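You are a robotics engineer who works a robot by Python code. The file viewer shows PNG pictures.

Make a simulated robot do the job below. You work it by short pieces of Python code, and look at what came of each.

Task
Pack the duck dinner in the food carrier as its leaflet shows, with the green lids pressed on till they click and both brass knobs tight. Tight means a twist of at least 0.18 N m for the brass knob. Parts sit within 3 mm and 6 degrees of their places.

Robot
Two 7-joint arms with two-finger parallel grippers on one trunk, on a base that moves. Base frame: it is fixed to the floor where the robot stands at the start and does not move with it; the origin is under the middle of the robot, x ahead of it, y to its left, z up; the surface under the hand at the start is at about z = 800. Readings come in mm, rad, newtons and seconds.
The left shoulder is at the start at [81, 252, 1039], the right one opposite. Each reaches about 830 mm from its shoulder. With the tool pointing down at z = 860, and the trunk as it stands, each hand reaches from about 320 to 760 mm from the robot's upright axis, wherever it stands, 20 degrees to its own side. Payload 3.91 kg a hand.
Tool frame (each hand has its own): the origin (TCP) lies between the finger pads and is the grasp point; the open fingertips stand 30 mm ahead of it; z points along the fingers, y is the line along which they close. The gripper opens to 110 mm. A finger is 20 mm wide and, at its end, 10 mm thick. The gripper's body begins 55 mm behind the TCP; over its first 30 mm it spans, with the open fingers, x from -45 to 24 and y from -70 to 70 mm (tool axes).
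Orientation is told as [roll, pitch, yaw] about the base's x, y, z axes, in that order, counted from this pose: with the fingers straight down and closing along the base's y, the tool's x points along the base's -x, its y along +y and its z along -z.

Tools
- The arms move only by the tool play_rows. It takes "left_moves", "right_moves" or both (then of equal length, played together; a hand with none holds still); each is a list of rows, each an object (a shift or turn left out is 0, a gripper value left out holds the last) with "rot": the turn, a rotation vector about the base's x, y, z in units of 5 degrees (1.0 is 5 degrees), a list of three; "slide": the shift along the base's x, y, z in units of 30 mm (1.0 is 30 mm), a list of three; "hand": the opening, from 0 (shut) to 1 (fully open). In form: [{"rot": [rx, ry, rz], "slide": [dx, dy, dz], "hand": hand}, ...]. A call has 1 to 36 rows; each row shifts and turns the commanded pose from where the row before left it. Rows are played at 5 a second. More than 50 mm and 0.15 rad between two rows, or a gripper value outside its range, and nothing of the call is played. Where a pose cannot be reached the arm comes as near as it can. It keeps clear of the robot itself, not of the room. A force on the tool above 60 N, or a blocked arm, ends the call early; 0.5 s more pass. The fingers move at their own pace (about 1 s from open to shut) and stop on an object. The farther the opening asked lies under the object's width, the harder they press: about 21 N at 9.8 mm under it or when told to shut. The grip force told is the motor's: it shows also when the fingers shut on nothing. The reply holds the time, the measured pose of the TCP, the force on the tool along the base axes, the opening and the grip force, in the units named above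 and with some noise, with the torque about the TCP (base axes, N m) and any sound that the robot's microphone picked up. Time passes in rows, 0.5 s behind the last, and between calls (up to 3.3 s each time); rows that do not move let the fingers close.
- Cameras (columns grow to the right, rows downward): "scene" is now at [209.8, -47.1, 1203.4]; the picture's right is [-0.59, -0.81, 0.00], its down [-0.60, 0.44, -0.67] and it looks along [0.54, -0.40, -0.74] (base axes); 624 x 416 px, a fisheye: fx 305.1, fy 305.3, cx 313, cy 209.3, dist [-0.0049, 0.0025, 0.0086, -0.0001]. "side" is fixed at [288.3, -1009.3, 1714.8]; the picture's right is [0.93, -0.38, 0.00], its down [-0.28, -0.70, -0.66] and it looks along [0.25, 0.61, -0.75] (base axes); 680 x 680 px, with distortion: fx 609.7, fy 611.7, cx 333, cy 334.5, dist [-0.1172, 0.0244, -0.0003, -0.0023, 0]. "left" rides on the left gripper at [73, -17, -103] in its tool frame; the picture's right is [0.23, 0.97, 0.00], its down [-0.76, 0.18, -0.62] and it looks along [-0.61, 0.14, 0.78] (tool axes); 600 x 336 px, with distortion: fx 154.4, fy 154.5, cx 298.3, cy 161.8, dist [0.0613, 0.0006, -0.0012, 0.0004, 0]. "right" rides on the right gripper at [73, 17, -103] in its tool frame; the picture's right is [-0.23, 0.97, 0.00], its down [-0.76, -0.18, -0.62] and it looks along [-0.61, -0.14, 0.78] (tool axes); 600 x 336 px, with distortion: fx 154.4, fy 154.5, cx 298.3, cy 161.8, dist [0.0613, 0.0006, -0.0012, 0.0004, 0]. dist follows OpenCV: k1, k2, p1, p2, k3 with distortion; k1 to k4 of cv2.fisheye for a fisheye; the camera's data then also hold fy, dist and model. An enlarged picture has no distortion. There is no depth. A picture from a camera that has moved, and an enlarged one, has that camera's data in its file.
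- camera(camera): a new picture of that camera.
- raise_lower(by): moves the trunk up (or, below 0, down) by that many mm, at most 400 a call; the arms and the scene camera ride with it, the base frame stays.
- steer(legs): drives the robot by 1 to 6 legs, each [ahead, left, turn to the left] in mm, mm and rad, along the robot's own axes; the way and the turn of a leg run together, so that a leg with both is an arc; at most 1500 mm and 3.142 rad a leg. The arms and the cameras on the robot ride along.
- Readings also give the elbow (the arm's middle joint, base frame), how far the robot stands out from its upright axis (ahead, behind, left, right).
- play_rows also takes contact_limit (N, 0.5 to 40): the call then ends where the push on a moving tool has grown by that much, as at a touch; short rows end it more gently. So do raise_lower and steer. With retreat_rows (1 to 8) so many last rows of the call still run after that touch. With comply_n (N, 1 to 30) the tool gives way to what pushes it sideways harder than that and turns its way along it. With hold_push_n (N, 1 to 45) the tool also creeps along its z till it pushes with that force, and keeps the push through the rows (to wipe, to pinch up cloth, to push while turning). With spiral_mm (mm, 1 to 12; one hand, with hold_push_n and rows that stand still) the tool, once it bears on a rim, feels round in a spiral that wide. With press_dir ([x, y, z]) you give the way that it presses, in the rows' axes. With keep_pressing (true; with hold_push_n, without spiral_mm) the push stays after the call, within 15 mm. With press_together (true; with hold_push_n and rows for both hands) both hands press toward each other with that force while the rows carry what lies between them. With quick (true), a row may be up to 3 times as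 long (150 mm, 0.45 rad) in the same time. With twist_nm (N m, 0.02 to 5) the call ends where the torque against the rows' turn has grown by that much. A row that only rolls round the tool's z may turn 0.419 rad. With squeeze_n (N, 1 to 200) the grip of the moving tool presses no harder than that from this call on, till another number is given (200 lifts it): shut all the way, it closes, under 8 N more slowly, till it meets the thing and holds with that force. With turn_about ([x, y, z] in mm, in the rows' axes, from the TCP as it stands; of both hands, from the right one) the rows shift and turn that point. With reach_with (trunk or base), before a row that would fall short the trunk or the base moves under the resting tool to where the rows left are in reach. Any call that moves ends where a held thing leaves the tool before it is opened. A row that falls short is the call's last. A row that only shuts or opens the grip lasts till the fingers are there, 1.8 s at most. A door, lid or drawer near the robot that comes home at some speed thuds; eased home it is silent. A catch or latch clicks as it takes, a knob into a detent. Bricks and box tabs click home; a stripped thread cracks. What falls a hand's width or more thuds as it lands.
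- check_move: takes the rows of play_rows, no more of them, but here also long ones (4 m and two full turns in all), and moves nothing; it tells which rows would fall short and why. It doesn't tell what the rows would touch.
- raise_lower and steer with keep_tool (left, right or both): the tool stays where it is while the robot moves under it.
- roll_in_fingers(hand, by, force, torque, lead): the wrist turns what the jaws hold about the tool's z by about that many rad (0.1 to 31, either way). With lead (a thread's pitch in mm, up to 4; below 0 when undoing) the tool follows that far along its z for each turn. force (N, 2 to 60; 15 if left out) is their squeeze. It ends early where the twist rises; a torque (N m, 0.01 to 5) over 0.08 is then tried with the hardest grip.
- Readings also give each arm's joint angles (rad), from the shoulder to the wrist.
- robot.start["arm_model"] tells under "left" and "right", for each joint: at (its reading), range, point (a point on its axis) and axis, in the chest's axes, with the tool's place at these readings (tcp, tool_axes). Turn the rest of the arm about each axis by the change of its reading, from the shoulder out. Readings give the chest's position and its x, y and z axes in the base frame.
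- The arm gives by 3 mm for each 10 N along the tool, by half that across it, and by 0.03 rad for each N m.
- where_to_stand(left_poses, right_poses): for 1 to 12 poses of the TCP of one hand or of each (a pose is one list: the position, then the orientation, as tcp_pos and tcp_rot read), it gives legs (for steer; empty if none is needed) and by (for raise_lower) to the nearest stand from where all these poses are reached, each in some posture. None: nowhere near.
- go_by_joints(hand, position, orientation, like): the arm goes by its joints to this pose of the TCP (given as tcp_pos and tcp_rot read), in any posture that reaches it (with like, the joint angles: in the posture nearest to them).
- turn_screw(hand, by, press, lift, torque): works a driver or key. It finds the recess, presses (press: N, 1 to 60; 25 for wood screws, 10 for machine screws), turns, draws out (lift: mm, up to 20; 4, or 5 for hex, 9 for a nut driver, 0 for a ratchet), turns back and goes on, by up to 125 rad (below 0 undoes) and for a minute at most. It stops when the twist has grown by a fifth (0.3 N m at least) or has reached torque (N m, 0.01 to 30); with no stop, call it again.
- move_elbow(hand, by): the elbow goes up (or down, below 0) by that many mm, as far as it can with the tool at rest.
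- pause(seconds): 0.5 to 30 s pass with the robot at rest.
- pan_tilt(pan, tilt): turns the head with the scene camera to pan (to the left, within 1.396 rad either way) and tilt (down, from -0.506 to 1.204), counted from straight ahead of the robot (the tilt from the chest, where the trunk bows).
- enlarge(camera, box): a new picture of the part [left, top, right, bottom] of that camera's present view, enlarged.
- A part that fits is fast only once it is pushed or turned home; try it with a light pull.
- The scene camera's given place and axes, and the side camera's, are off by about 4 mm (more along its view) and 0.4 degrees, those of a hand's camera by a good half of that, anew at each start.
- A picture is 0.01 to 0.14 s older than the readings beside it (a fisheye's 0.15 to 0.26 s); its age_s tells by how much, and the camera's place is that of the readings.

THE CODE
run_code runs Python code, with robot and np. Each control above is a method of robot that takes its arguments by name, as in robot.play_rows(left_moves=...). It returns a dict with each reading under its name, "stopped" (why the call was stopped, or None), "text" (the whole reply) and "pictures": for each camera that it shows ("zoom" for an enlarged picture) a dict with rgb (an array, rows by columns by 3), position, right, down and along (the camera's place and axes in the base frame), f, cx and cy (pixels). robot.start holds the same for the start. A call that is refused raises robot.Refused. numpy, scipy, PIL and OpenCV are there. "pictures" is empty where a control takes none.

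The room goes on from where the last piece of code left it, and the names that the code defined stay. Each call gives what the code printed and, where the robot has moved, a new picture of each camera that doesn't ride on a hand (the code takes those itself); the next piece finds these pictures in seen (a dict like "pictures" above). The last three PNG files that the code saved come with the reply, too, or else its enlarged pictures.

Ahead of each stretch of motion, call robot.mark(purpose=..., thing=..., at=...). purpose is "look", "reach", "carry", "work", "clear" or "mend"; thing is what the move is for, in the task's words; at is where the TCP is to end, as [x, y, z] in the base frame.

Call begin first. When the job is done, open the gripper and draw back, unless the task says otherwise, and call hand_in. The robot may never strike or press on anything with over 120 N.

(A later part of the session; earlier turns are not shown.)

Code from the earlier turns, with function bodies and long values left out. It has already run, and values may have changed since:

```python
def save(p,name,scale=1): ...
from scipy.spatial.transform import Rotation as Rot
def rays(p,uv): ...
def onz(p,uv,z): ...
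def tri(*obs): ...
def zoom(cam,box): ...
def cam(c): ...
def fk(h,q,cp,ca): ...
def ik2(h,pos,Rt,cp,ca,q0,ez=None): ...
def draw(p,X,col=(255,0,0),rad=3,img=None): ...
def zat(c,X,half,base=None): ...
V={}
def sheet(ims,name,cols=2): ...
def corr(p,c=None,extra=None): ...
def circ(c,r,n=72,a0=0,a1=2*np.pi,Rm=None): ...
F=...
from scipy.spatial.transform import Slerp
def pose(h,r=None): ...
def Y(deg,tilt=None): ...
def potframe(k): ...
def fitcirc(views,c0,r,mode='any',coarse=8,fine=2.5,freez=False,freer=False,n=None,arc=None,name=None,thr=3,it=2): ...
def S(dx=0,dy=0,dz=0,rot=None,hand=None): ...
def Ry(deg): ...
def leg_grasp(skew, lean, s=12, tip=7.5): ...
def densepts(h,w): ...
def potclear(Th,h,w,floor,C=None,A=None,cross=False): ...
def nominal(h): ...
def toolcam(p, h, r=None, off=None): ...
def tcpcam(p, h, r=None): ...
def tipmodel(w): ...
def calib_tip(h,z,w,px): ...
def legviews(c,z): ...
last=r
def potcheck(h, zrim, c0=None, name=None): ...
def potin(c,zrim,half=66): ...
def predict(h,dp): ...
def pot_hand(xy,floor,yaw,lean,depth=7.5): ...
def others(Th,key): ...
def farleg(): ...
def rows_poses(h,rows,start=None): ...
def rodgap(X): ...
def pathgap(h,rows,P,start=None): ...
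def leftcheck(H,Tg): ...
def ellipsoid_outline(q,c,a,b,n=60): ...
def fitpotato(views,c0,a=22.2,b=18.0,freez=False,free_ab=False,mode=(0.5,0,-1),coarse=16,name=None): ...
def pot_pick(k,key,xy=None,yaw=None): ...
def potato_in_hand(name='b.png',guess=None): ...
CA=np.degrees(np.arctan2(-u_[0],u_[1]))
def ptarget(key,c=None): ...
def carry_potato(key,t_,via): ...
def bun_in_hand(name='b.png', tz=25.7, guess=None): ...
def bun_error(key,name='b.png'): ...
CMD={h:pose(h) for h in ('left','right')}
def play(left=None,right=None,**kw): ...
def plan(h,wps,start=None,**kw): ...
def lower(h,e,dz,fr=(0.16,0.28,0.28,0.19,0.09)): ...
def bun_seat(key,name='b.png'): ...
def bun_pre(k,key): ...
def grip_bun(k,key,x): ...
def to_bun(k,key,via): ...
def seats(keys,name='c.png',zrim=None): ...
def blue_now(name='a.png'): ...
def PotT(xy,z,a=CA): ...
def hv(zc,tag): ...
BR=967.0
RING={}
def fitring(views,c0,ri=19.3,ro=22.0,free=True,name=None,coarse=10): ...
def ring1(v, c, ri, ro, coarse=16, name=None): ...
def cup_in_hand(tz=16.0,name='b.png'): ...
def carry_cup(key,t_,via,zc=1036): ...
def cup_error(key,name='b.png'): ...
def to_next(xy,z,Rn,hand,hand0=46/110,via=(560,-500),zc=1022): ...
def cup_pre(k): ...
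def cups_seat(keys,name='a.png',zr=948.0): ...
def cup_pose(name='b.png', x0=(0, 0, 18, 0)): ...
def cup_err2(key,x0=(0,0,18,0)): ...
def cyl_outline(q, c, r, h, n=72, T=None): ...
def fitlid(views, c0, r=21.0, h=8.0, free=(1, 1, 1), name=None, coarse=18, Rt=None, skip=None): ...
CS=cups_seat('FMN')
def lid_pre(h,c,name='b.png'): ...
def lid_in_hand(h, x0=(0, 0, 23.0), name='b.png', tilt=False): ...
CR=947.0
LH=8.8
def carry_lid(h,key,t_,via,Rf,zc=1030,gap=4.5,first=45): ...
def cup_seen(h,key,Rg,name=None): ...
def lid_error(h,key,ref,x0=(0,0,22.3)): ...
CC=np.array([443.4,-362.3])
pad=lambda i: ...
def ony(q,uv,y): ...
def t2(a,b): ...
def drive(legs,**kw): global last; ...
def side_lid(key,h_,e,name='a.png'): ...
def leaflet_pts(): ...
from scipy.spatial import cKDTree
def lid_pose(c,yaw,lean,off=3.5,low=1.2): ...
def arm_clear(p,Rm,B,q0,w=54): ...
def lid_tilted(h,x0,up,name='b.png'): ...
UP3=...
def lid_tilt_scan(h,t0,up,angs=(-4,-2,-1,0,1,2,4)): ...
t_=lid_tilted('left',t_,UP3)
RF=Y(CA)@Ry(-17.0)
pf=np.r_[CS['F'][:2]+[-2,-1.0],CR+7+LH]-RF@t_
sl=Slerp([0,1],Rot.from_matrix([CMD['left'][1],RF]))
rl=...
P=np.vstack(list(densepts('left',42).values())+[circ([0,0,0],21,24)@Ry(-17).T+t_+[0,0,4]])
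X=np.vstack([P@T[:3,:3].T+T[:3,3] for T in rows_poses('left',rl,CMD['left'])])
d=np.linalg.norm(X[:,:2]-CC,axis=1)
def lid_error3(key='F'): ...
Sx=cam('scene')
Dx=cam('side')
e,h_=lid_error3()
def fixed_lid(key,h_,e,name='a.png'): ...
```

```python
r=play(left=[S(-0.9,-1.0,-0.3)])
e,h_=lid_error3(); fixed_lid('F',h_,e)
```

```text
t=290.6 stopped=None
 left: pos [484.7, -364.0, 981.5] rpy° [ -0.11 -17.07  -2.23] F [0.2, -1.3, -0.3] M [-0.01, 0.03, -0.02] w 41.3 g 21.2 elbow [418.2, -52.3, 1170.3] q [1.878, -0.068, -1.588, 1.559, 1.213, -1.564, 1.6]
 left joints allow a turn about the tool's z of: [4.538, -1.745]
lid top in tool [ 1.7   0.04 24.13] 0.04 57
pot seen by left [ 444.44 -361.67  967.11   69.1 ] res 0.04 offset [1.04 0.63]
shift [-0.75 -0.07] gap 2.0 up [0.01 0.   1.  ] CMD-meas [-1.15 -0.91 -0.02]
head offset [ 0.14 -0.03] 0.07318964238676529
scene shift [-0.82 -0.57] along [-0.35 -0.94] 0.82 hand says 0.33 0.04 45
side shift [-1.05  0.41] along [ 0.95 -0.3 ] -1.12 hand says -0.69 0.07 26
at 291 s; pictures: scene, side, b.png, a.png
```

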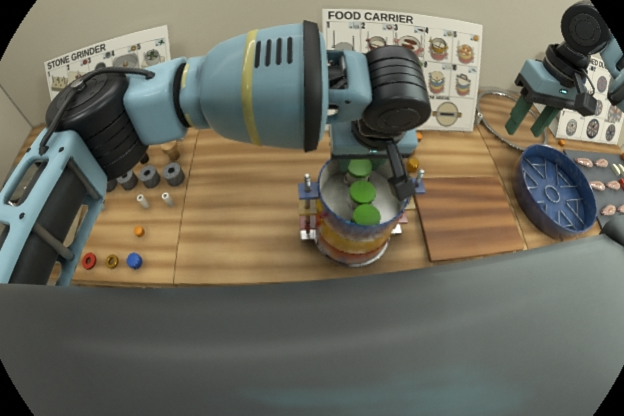

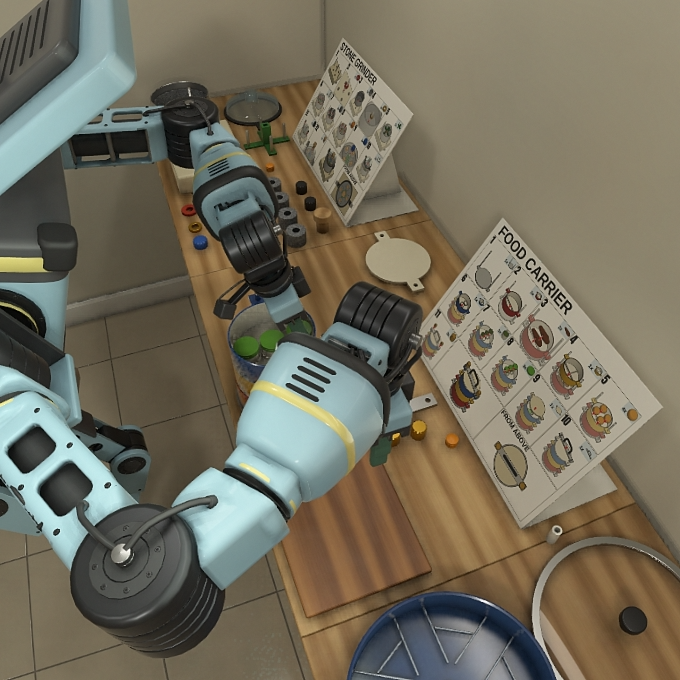

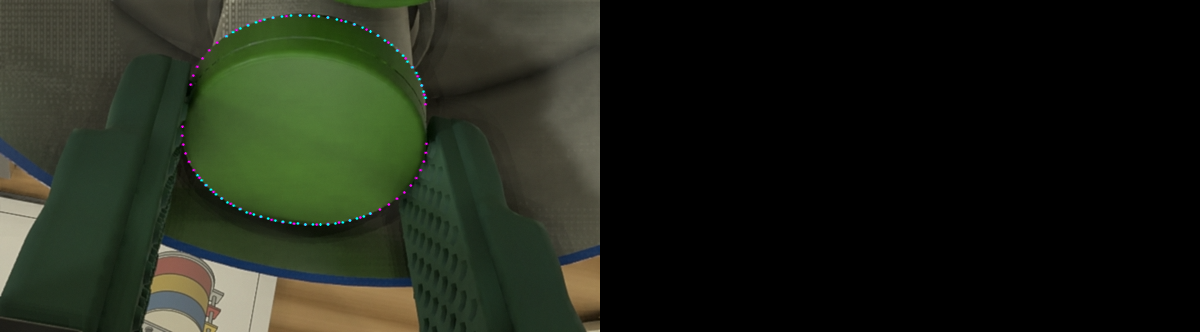

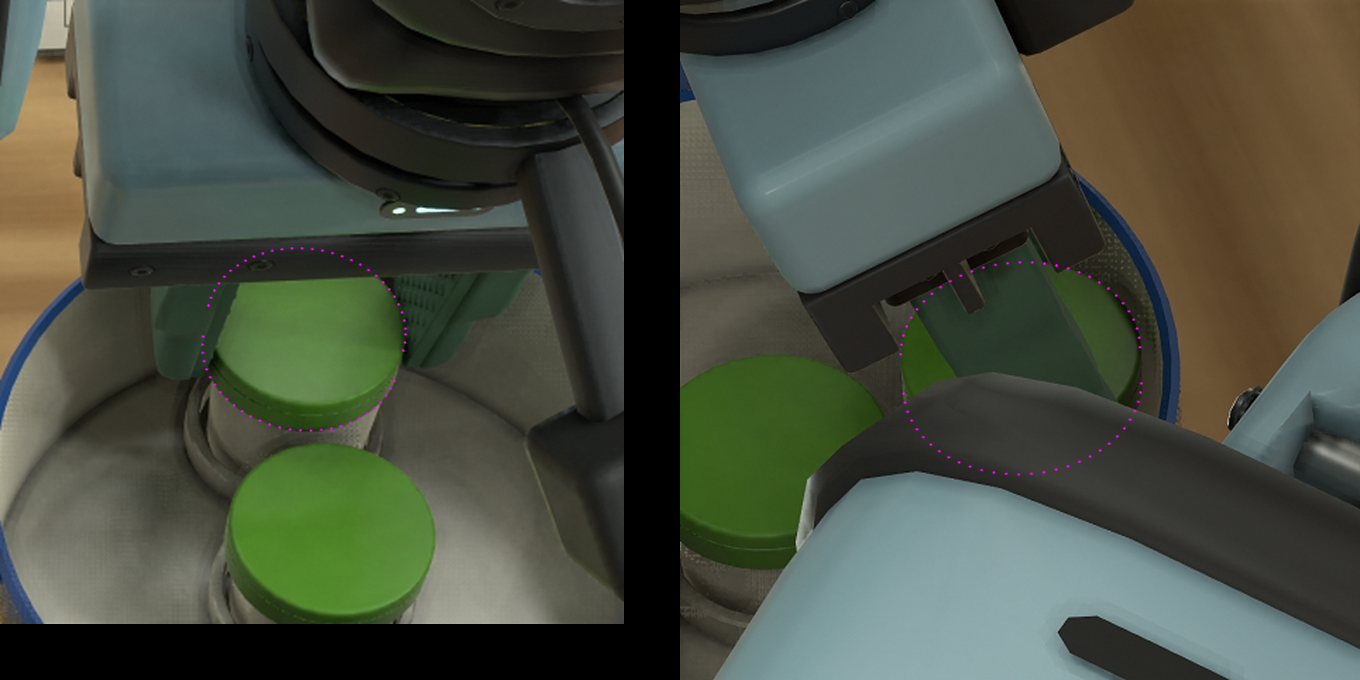

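```python
robot.mark(purpose='work',thing='green lid',at=[483.8,-364.3,973.5])
r=play(left=[S(-0.7,-0.1,-1.0)]+[S(dz=-1.5)]*8,contact_limit=6.5)
e,h_=lid_error3(); fixed_lid('F',h_,e)
```

```text
t=292.9 stopped=stopped in row 9 (left hand): the force on the tool changed by as much as was asked; the commanded pose now lies on the row's line, as far along as the tool got
 left: pos [482.8, -363.7, 973.7] rpy° [ -0.11 -17.07  -2.23] F [0.1, -0.8, 0.2] M [0.03, -0.01, 0.0] w 41.3 g 20.7 elbow [420.2, -52.2, 1164.1] q [1.864, -0.068, -1.597, 1.56, 1.199, -1.557, 1.604]
 left joints allow a turn about the tool's z of: [4.538, -1.745]
 heard: snap
 stopped in row 9 (left hand): the force on the tool changed by as much as was asked; the commanded pose now lies on the row's line, as far along as the tool got
lid top in tool [ 1.56  0.06 24.47] 0.06 42
pot seen by left [ 443.92 -361.48  966.56   69.1 ] res 0.04 offset [0.52 0.82]
shift [ 0.39 -0.2 ] gap -5.5 up [0.01 0.   1.  ] CMD-meas [0. 0. 0.]
head offset [-0.04  0.12] 0.08657814377981765
scene shift [ 0.32 -0.04] along [-0.35 -0.94] -0.07 hand says 0.05 0.05 34
side shift [0.26 0.29] along [ 0.95 -0.3 ] 0.16 hand says 0.43 0.08 21
at 293 s; pictures: scene, side, b.png, a.png
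```

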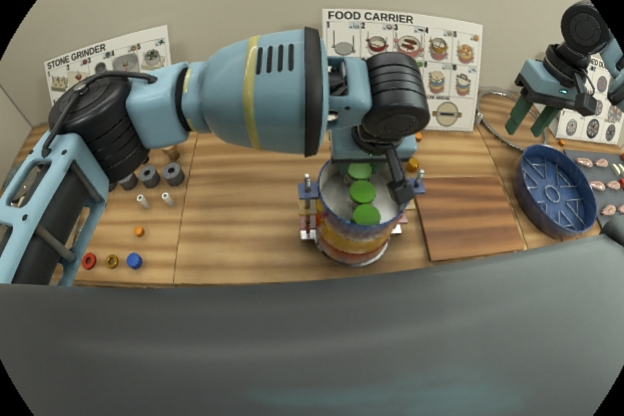

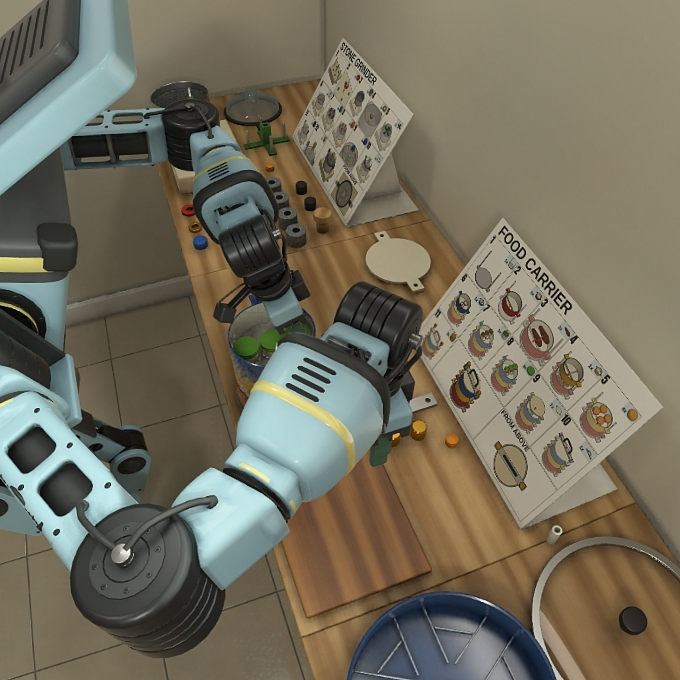

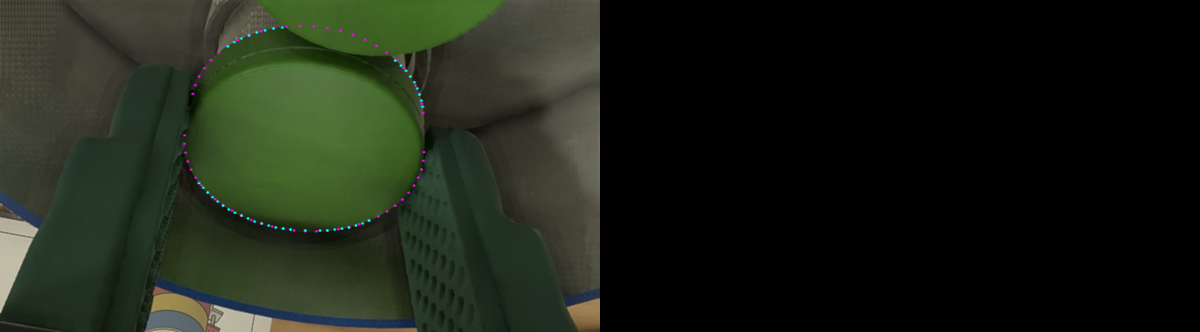

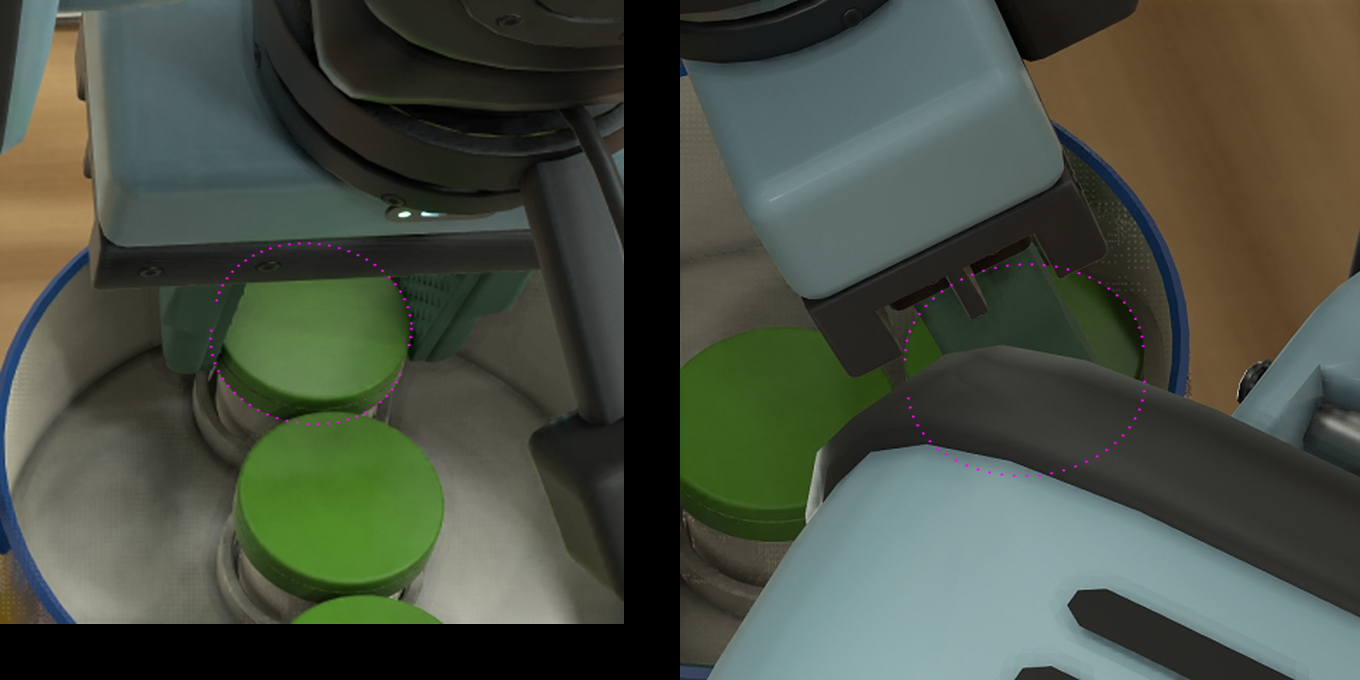

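```python
Dx=cam('side'); Sx=cam('scene')
c=np.array([802.7,-130,808]); va=zat('side',c,110,Dx); vb=zat('side',F['covR'][:3],32,Dx); vc=zat('scene',c,110,Sx); vd=zat('side',F['covL'][:3],32,Dx)
sheet([va['rgb'],vb['rgb'],vc['rgb'],vd['rgb']],'a.png')
save(zoom('side',[490,370,600,480]),'b.png',1.6)
V['cov_d']=[va,vb,vd]; V['cov_s']=vc
```

```text
at 293 s; pictures: a.png, b.png
```

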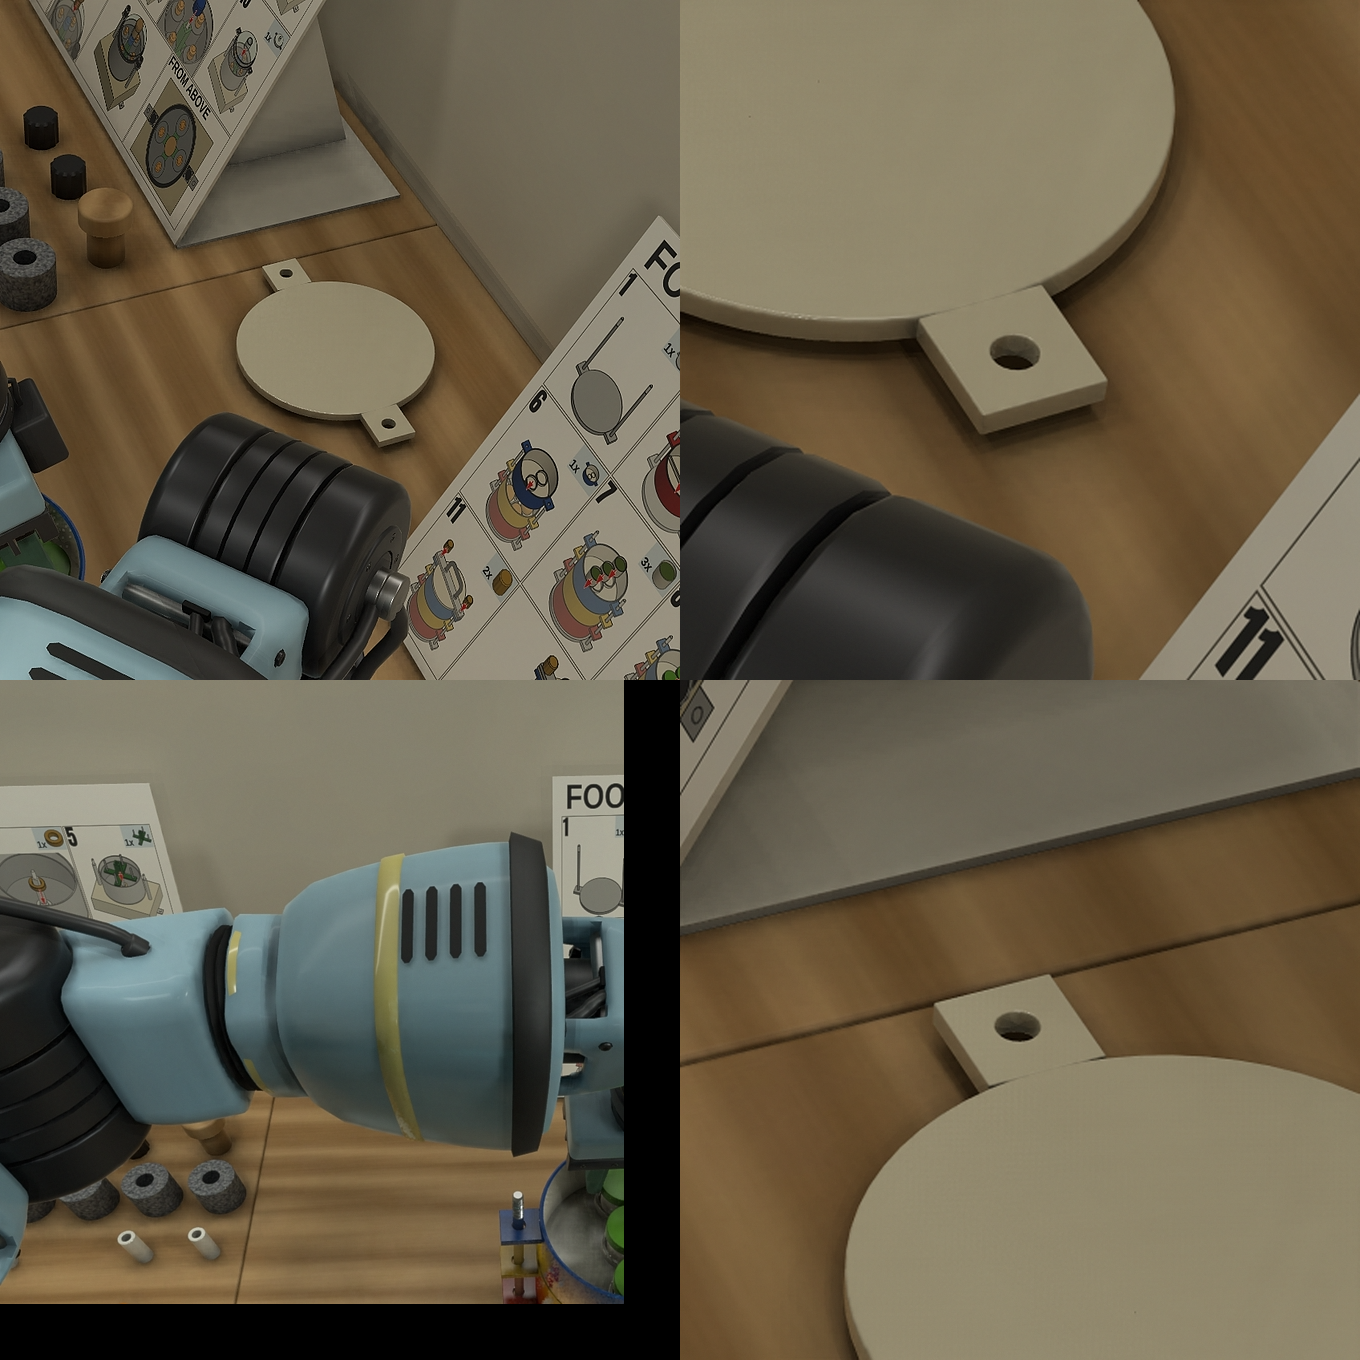

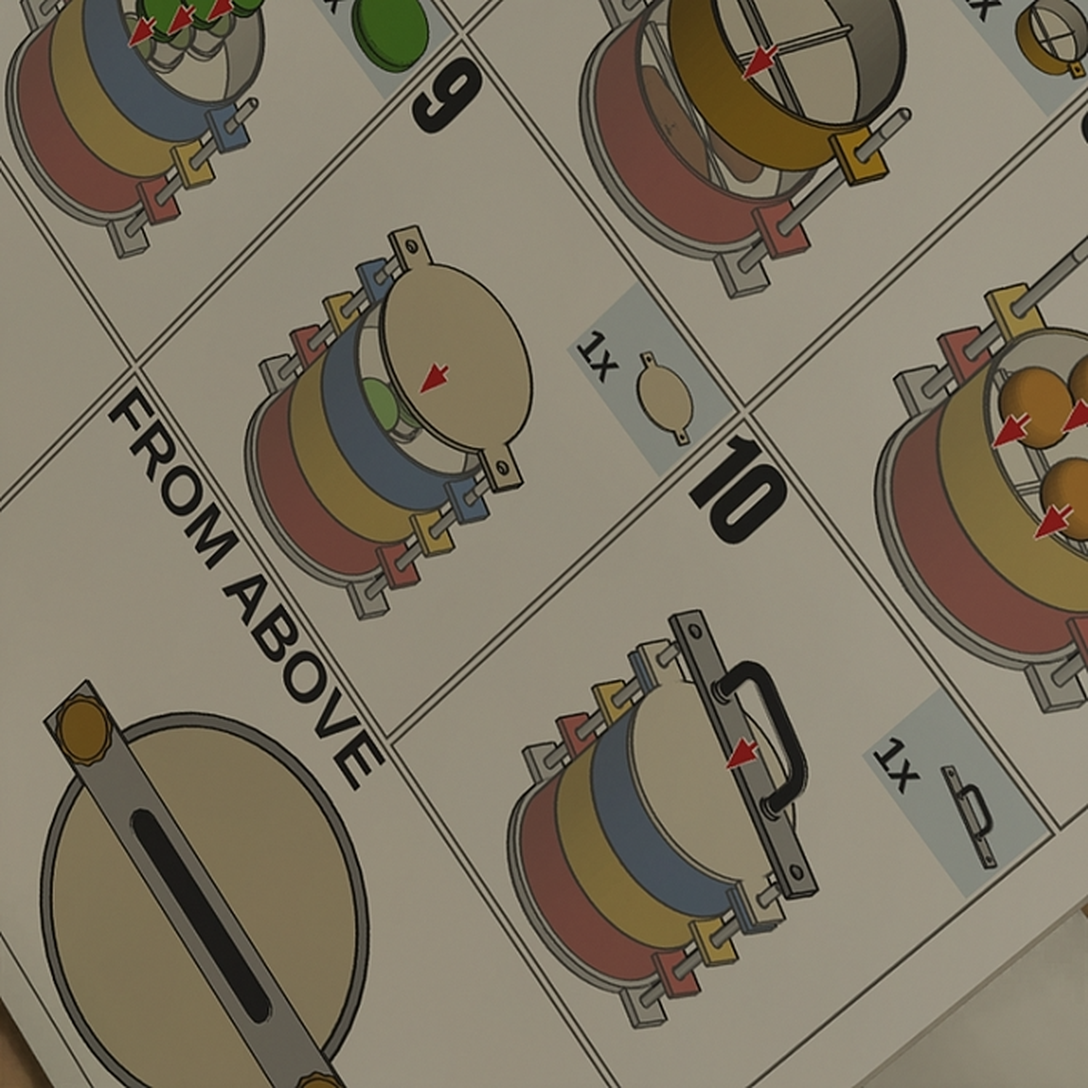

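```python
qd=corr(dict(Dx,cam='side')); qS=corr(dict(Sx,cam='scene'))
a=tri((qd,np.array([503,218.])),(qS,np.array([322.5,9.]))); b=tri((qd,np.array([411.5,340.5])),(qS,np.array([324.5,130.5]))); c_=tri((qd,np.array([521,528.])),(qS,np.array([474.5,130.5]))); print(a,b,c_)
vb_=V['cov_d'][1]; qb=corr(vb_)
pts=[np.ravel(onz(qb,np.array([uv],float),810.2)) for uv in ((238,320),(362,286),(426,383),(302,417))]; print(np.round(pts,1),[round(np.linalg.norm(pts[i]-pts[(i+1)%4]),1) for i in range(4)])
d_=rays(qb,np.array([[302,434.]]))[0]; s_=(pts[3][1]-qb['position'][1])/d_[1]; print('ear underside z',(qb['position']+s_*d_)[2])
cv=fitcirc([V['cov_d'][0]],[802.7,-130,810.2],71.5,'bright_in',freer=True,name='a.png'); print(cv)
for k,v in (('covR',V['cov_d'][1]),('covL',V['cov_d'][2])): print(k,fitcirc([v],F[k][:3],4.9,'dark_in'),F[k])
FA,FB=a[0],b[0]; FD=np.array([FA[0]-14,FA[1]-420,FA[2]]); FC=np.array([FB[0]-14,FB[1]-420,FB[2]])
u=np.linspace(0,1,60)[:,None,None]; v=np.linspace(0,1,80)[None,:,None]
FP=((FB+(FA-FB)*u)*(1-v)+(FC+(FD-FC)*u)*v).reshape(-1,3)
a,b,c,d=np.array([765,447,800.]),np.array([911,440,1064.]),np.array([744,27,800.]),np.array([892,18,1065.])
SP=((a+(b-a)*u)*(1-v)+(c+(d-c)*u)*v).reshape(-1,3); LT2=cKDTree(np.vstack([FP,SP]))
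aC=potframe('cov')[1]; print(aC)
for h,k,yaw in (('left','covL',-90),('left','covL',90),('right','covR',90),('right','covR',-90)):
    for z in (833,900):
        Rm=Y(aC+yaw); p=np.r_[F[k][:2],z]; print(h,yaw,z,{n:round(LT2.query(P@Rm.T+p)[0].min()) for n,P in densepts(h,42).items()},'wrist',round(LT2.query(p+[0,0,190])[0]-66))
```

```text
(array([ 874.89, -348.15, 1063.43]), [0.13, 0.13]) (array([ 727.98, -342.83,  799.13]), [0.64, 0.64]) (array([ 705.58, -763.63,  812.83]), [0.27, 0.27])
[[ 787.2 -201.5  810.2]
 [ 815.1 -202.2  810.2]
 [ 813.9 -232.   810.2]
 [ 786.4 -231.2  810.2]] [np.float64(27.9), np.float64(29.9), np.float64(27.5), np.float64(29.7)]
ear underside z 805.1895814382735
[ 802.45 -130.06  810.2    71.77]
covR [ 800.96 -217.23  810.28    4.9 ] [ 800.91 -217.07  810.28    4.87]
covL [804.44 -42.97 810.03   4.9 ] [804.45 -42.89 810.03   4.84]
-1.1638426197061162
left -90 833 {'fingers': 53, 'body': 43, 'cam': 14, 'ring': 27} wrist 18
left -90 900 {'fingers': 51, 'body': 41, 'cam': 46, 'ring': 43} wrist 42
left 90 833 {'fingers': 53, 'body': 21, 'cam': 101, 'ring': 27} wrist 18
left 90 900 {'fingers': 51, 'body': 23, 'cam': 104, 'ring': 43} wrist 42
right 90 833 {'fingers': 114, 'body': 105, 'cam': 33, 'ring': 84} wrist 71
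right 90 900 {'fingers': 115, 'body': 106, 'cam': 56, 'ring': 96} wrist 86
right -90 833 {'fingers': 114, 'body': 83, 'cam': 141, 'ring': 84} wrist 71
right -90 900 {'fingers': 115, 'body': 84, 'cam': 146, 'ring': 96} wrist 86
at 293 s; pictures: a.png
```

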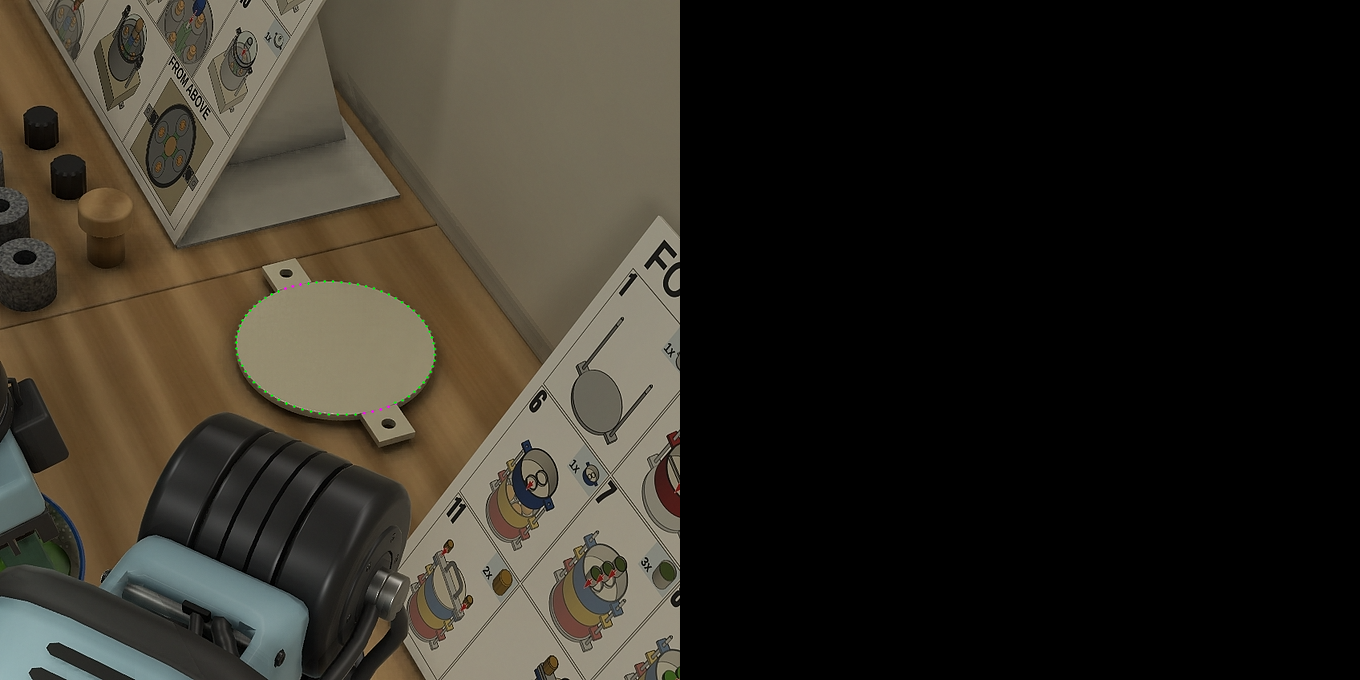

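```python
RL=Y(aC-90); RR=Y(aC+90); uC=np.array([-np.sin(np.radians(aC)),np.cos(np.radians(aC))])
eL=F['covL'][:2]+1.5*uC; eR=F['covR'][:2]-1.5*uC
Bn=np.array(last['robot x, y, heading'][:2]); Bc=np.array([185,-130.]); D=Bc-Bn; print(D)
HZ=900
for h,e_,Rm in (('left',eL,RL),('right',eR,RR)):
    P=np.vstack(list(densepts(h,42).values()))@Rm.T
    print(h,[round(LT2.query(P+np.r_[e_-D*(1-f),HZ])[0].min()) for f in np.linspace(0,1,11)])
pL=np.r_[eL-D,HZ]; pR=np.r_[eR-D,HZ]
p,Rm=CMD['left']
rl=plan('left',[(p-30*Rm[:,2]*[1,1,0]+[0,0,48],Rm,48/110),([p[0]+10,p[1]+25,1052],Y(-12)@Ry(-12),0.42),([590,-215,1040],Y(-60)@Ry(-4),0.38),(pL+[0,0,50],RL,0.38),(pL,RL,0.38)],v=40,w=0.13,blend=20,hand0=48/110)
n=len(rl)
rr=plan('right',[([590,-540,1045],Y(40),0.42),(pR+[0,-15,60],RR,0.38),(pR,RR,0.38)],n=n-3,blend=25); rr=[S()]*3+rr
print(n,pL,pR,robot.check_move(left_moves=rl+[S(dz=-34),S(dz=-34)],right_moves=rr+[S(dz=-34),S(dz=-34)])['text'])
PL=np.vstack(list(densepts('left',48).values())); PR=np.vstack(list(densepts('right',48).values()))
print(pathgap('left',rl,PL,CMD['left']),pathgap('right',rr,PR,CMD['right']))
TL=rows_poses('left',rl,CMD['left'])[3::4]; TR=rows_poses('right',rr,CMD['right'])[3::4]
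print('hands apart',[round(cKDTree(PL@a[:3,:3].T+a[:3,3]).query(PR@b[:3,:3].T+b[:3,3])[0].min()) for a,b in zip(TL,TR)])
print('wrists apart',[round(np.linalg.norm(a[:3,3]-190*a[:3,2]-b[:3,3]+190*b[:3,2])) for a,b in zip(TL,TR)])
print('leaflet',[round(LT2.query(PR@b[:3,:3].T+b[:3,3])[0].min()) for b in TR])
X=np.vstack([densepts('left',48)['fingers']@T[:3,:3].T+T[:3,3] for T in rows_poses('left',rl,CMD['left'])]); d=np.linalg.norm(X[:,:2]-CC,axis=1); print('widest inside the pot',d[(X[:,2]<BR+1)&(d<90)].max())
```

```text
[146.2 118.4]
left [183, 173, 156, 140, 123, 107, 92, 78, 65, 52, 40]
right [71, 59, 50, 46, 48, 51, 57, 68, 65, 58, 55]
17 [ 658.28 -159.79  900.  ] [ 654.68 -336.97  900.  ] every row is in reach
[ 36.  49.  51.  55.  64.  74.  73.  74.  81.  95. 112. 128. 141. 149. 162. 174. 176.] [173. 173. 173. 166. 154. 142. 136. 134. 133. 130. 129. 130. 132. 141. 156. 153. 152.]
hands apart [176, 174, 188, 196, 194, 190, 189, 190, 190, 184, 174, 156, 136, 117, 97, 86, 81]
wrists apart [310, 305, 314, 322, 323, 321, 319, 316, 311, 297, 279, 257, 235, 214, 193, 182, 177]
leaflet [315, 315, 315, 306, 285, 262, 238, 215, 193, 175, 159, 142, 127, 112, 96, 78, 69]
widest inside the pot 66.5240259246289
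at 293 s; pictures: scene, side
```

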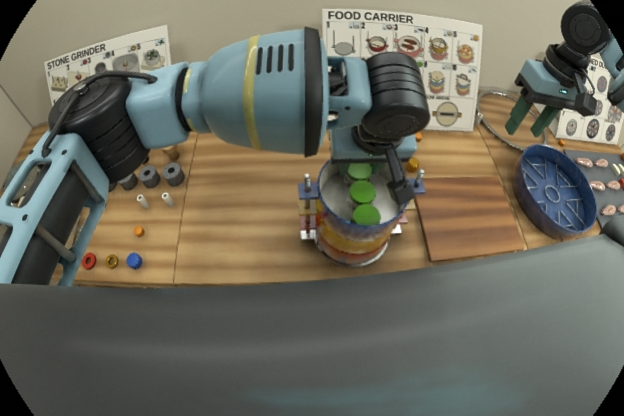

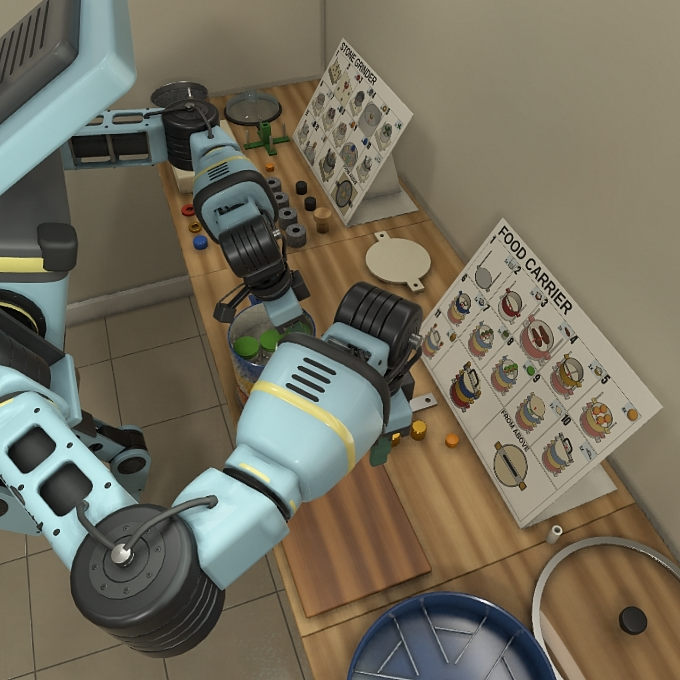

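```python
robot.mark(purpose='clear',thing='green lid',at=[490,-340,1052])
r=play(left=[S(hand=47/110),S()])
for row in rl[:3]: row['hand']=min(row['hand'],47/110)
robot.mark(purpose='reach',thing='cream cover',at=[*eL.round(1),832.5])
r=play(left=rl,right=rr)
Sx=cam('scene'); Dx=cam('side')
pcS=fitcirc([zat('scene',[*CC,BR],95,Sx)],[*CC,BR],69.1,'chroma_out',coarse=20); print(pcS)
for k in 'NMF':
    c=np.r_[CS[k][:2],950.4]; x=fitlid([zat('scene',c,35,Sx)],c,21.05,8.8,free=(0,0,0),coarse=8); print(k,x,fitlid.med,'off ring',x[:2]-pcS[:2]+CC-RING[k][:2])
sheet([zat('scene',[*CC,950],65,Sx)['rgb'],zat('side',[*CC,950],70,Dx)['rgb']],'a.png'); print(last['stands out'])
```

```text
t=293.8 stopped=None
 left: pos [482.9, -363.6, 973.7] rpy° [ -0.11 -17.07  -2.23] F [0.6, 0.8, -0.3] M [-0.02, -0.01, -0.01] w 47.5 g 0.1 elbow [420.2, -52.2, 1164.1] q [1.864, -0.068, -1.597, 1.562, 1.199, -1.557, 1.606]
 left_mean force: [0.05, -0.04, 0.23]
 right_mean force: [0.03, 0.19, 0.04]
 left joints allow a turn about the tool's z of: [4.538, -1.745]
t=297.6 stopped=None
 left: pos [658.2, -160.4, 899.4] rpy° [  0.     0.06 -91.16] F [-0.2, 0.0, -0.8] M [0.0, 0.03, -0.04] w 42.6 g 0.1 elbow [417.2, 26.6, 1131.3] q [1.758, 0.178, -1.557, 0.929, 1.438, -1.452, -0.824]
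 right: pos [651.2, -336.3, 900.8] rpy° [-0.23  0.   88.64] F [-1.0, 0.0, 0.9] M [-0.01, -0.02, -0.02] w 42.2 g 0.1 elbow [418.5, -525.4, 1157.9] q [1.869, 0.15, -1.801, 0.942, 1.656, -1.333, -0.766]
 left joints allow a turn about the tool's z of: [2.094, -3.84]
 right joints allow a turn about the tool's z of: [3.84, -2.094]
[ 443.68 -362.11  967.     69.1 ]
N [ 398.25 -360.38  950.4    21.05    8.8 ] 0.03 off ring [-1.22 -0.22]
M [ 442.94 -362.32  950.4    21.05    8.8 ] 0.03 off ring [-0.82 -0.25]
F [ 488.01 -364.64  950.4    21.05    8.8 ] 0.05 off ring [-0.34 -0.84]
[674.0, 280.0, 350.0, 349.0]
at 298 s; pictures: scene, side, a.png
```

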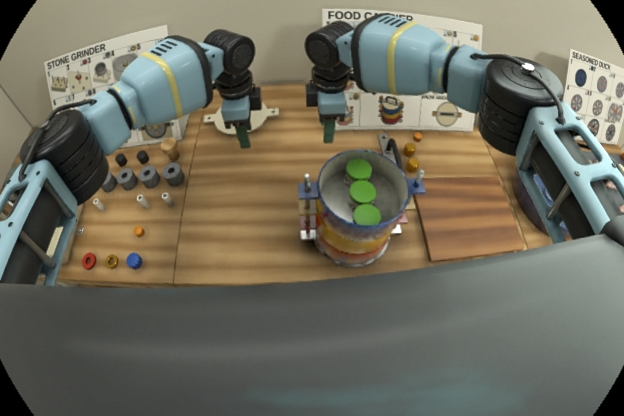

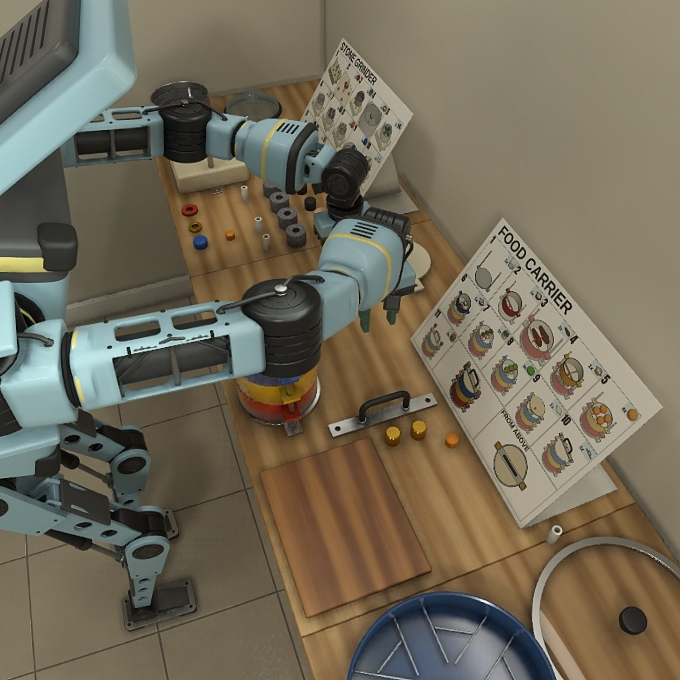

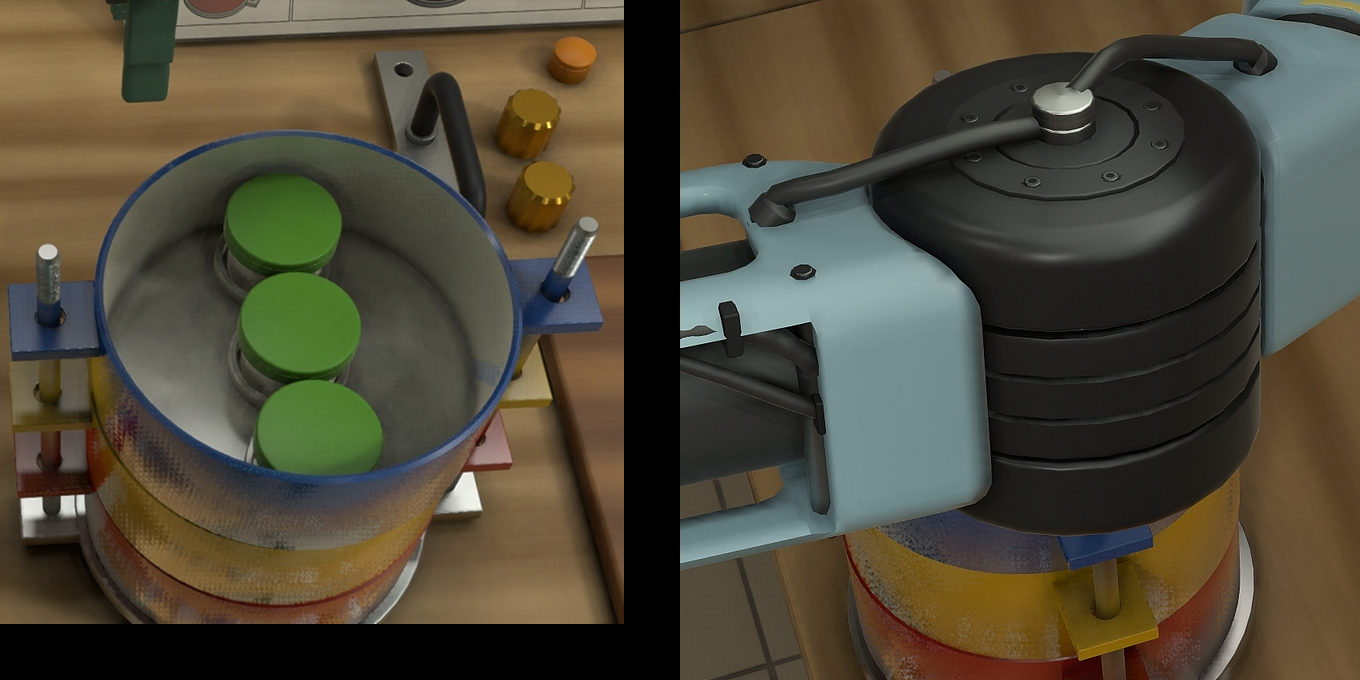

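```python
r=drive([[146,119.5,0]])
def ear_seen(h,c,name=None,coarse=22,half=30):
    Rg=cam(h); v=tcpcam(zat(h,c,half,Rg),h); x=fitcirc([v],np.array(c[:3],float),4.95,'dark_in',coarse=coarse,fine=4,it=3,name=name); return x,v
xl,vl=ear_seen('left',np.r_[F['covL'][:2],810.2],'a.png'); xr,vr=ear_seen('right',np.r_[F['covR'][:2],810.2],'b.png'); print(xl,xr,F['covL'],F['covR'])
```

```text
stopped in leg 1: the robot was blocked (the scanner: something stands in the base's way); the commanded pose is now the measured one [170.1, -137.8, -0.004] [674.0, 280.0, 350.0, 349.0] [790.7 -50.6 899. ] [ 785.9 -226.3  900.2] []
[803.62 -43.96 810.2    4.95] [ 800.73 -216.77  810.2     4.95] [804.45 -42.89 810.03   4.84] [ 800.91 -217.07  810.28    4.87]
at 304 s; pictures: scene, side, a.png, b.png
```

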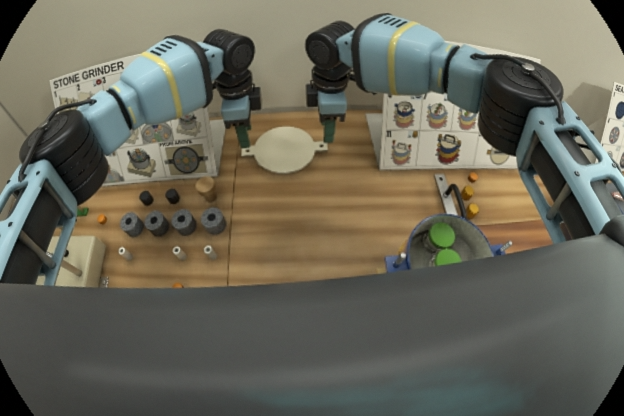

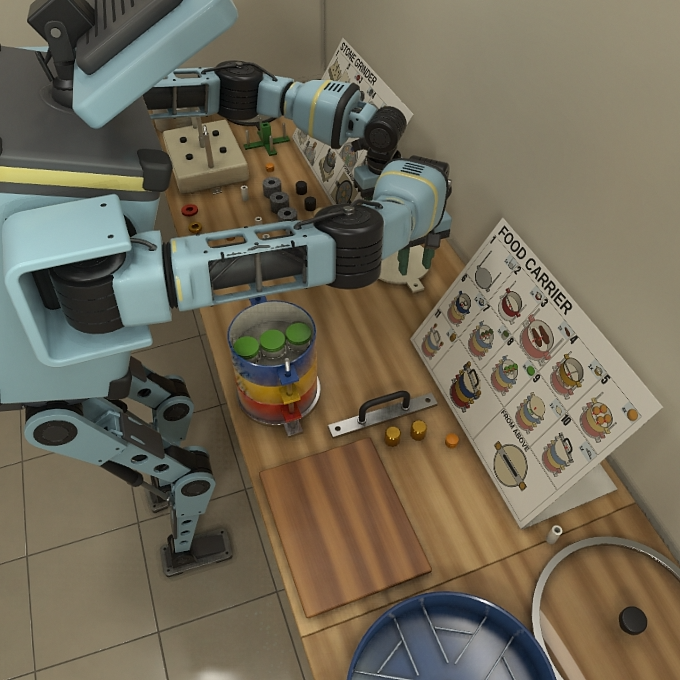

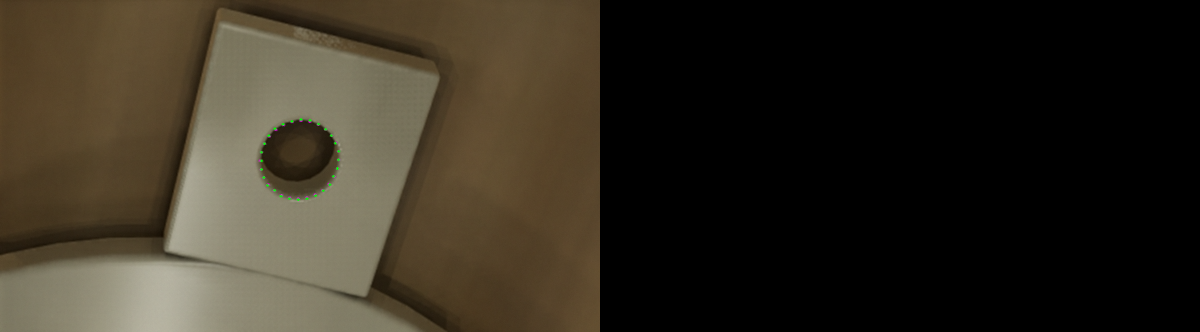

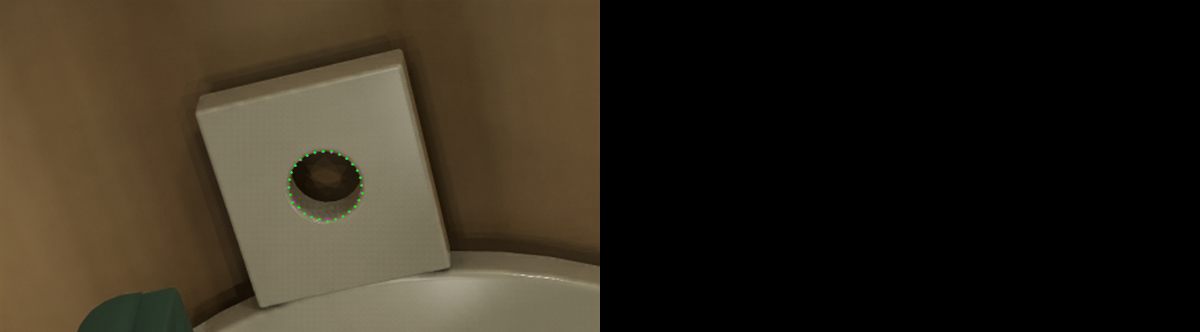

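```python
gL=np.r_[0.5*(xl[:2]+F['covL'][:2])+1.5*uC,838]; gR=np.r_[0.5*(xr[:2]+F['covR'][:2])-1.5*uC,838]
rl=plan('left',[(gL+[0,0,28],RL),(gL,RL)],n=6,blend=10); rr=plan('right',[(gR+[0,0,28],RR),(gR,RR)],n=6,blend=10)
print(robot.check_move(left_moves=rl+[S(dz=-6)],right_moves=rr+[S(dz=-6)])['text'])
cp,ca=last['chest position'],last['chest axes']
for h,g,Rm in (('left',gL,RL),('right',gR,RR)):
    q,e=ik2(h,g-[0,0,6],Rm,cp,ca,np.array(last[h+'_joint angles'])); print(q.round(2),e,fk(h,q,cp,ca)[2][3].round())
```

```text
every row is in reach
[ 1.66  0.08 -1.57  0.67  1.42 -1.34 -0.98] 1.675621464813535e-05 [ 544.  105. 1098.]
[ 1.73 -0.01 -1.81  0.59  1.65 -1.26 -0.94] 2.7448780500192396e-05 [ 543. -362. 1113.]
at 304 s; pictures: scene, side
```

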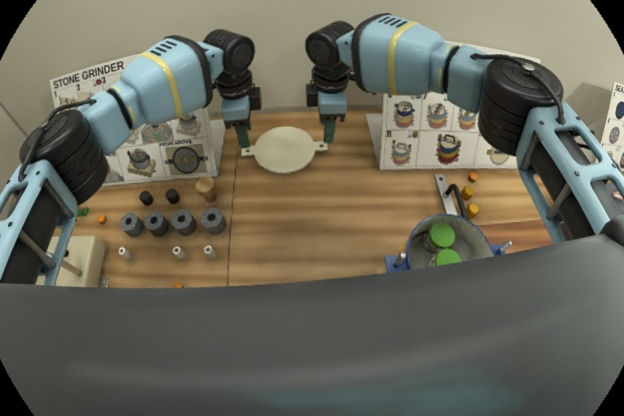

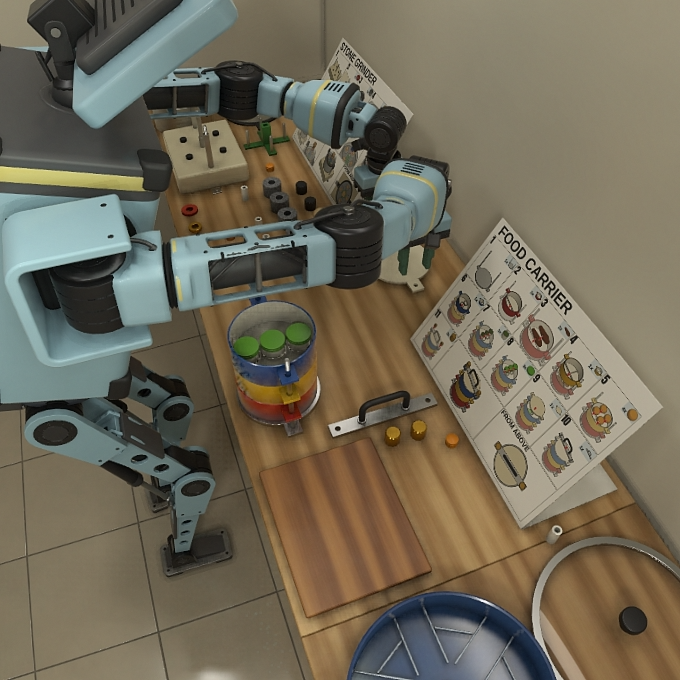

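```python
r=play(left=rl,right=rr,contact_limit=8)
def hole_in_tool(h,z0,x0=(-1.5,0),name=None):
    Rg=cam(h); p,Rm=pose(h); v=toolcam(zat(h,p+Rm@np.r_[x0,z0],30,Rg),h)
    x=fitcirc([v],np.r_[x0,z0],4.95,'dark_in',coarse=30,fine=4,it=3,name=name); return x[:3],v
for h,nm in (('left','a.png'),('right','b.png')):
    p,Rm=pose(h); x,v=hole_in_tool(h,p[2]-810.2,name=nm); print(h,'hole in tool',x,'CMD-meas',CMD[h][0]-p)
```

```text
t=306.7 stopped=None
 left: pos [805.5, -40.8, 838.2] rpy° [  0.11   0.06 -90.99] F [-0.4, 0.5, 0.4] M [0.01, -0.01, 0.0] w 42.6 g 0.0 elbow [543.6, 105.7, 1099.3] q [1.662, 0.087, -1.553, 0.686, 1.398, -1.354, -0.965]
 right: pos [800.0, -219.0, 837.1] rpy° [ 0.23 -0.06 88.64] F [-0.6, 0.3, 0.3] M [0.02, 0.0, 0.0] w 42.2 g 0.1 elbow [544.5, -366.4, 1115.9] q [1.731, 0.0, -1.782, 0.611, 1.628, -1.283, -0.93]
 left joints allow a turn about the tool's z of: [1.92, -4.014]
 right joints allow a turn about the tool's z of: [3.84, -2.094]
 stops so far: 1
left hole in tool [-1.57 -0.45 28.  ] CMD-meas [-1.01 -0.79 -0.14]
right hole in tool [-1.88  0.09 26.9 ] CMD-meas [0.55 0.41 0.63]
at 307 s; pictures: scene, side, a.png, b.png
```

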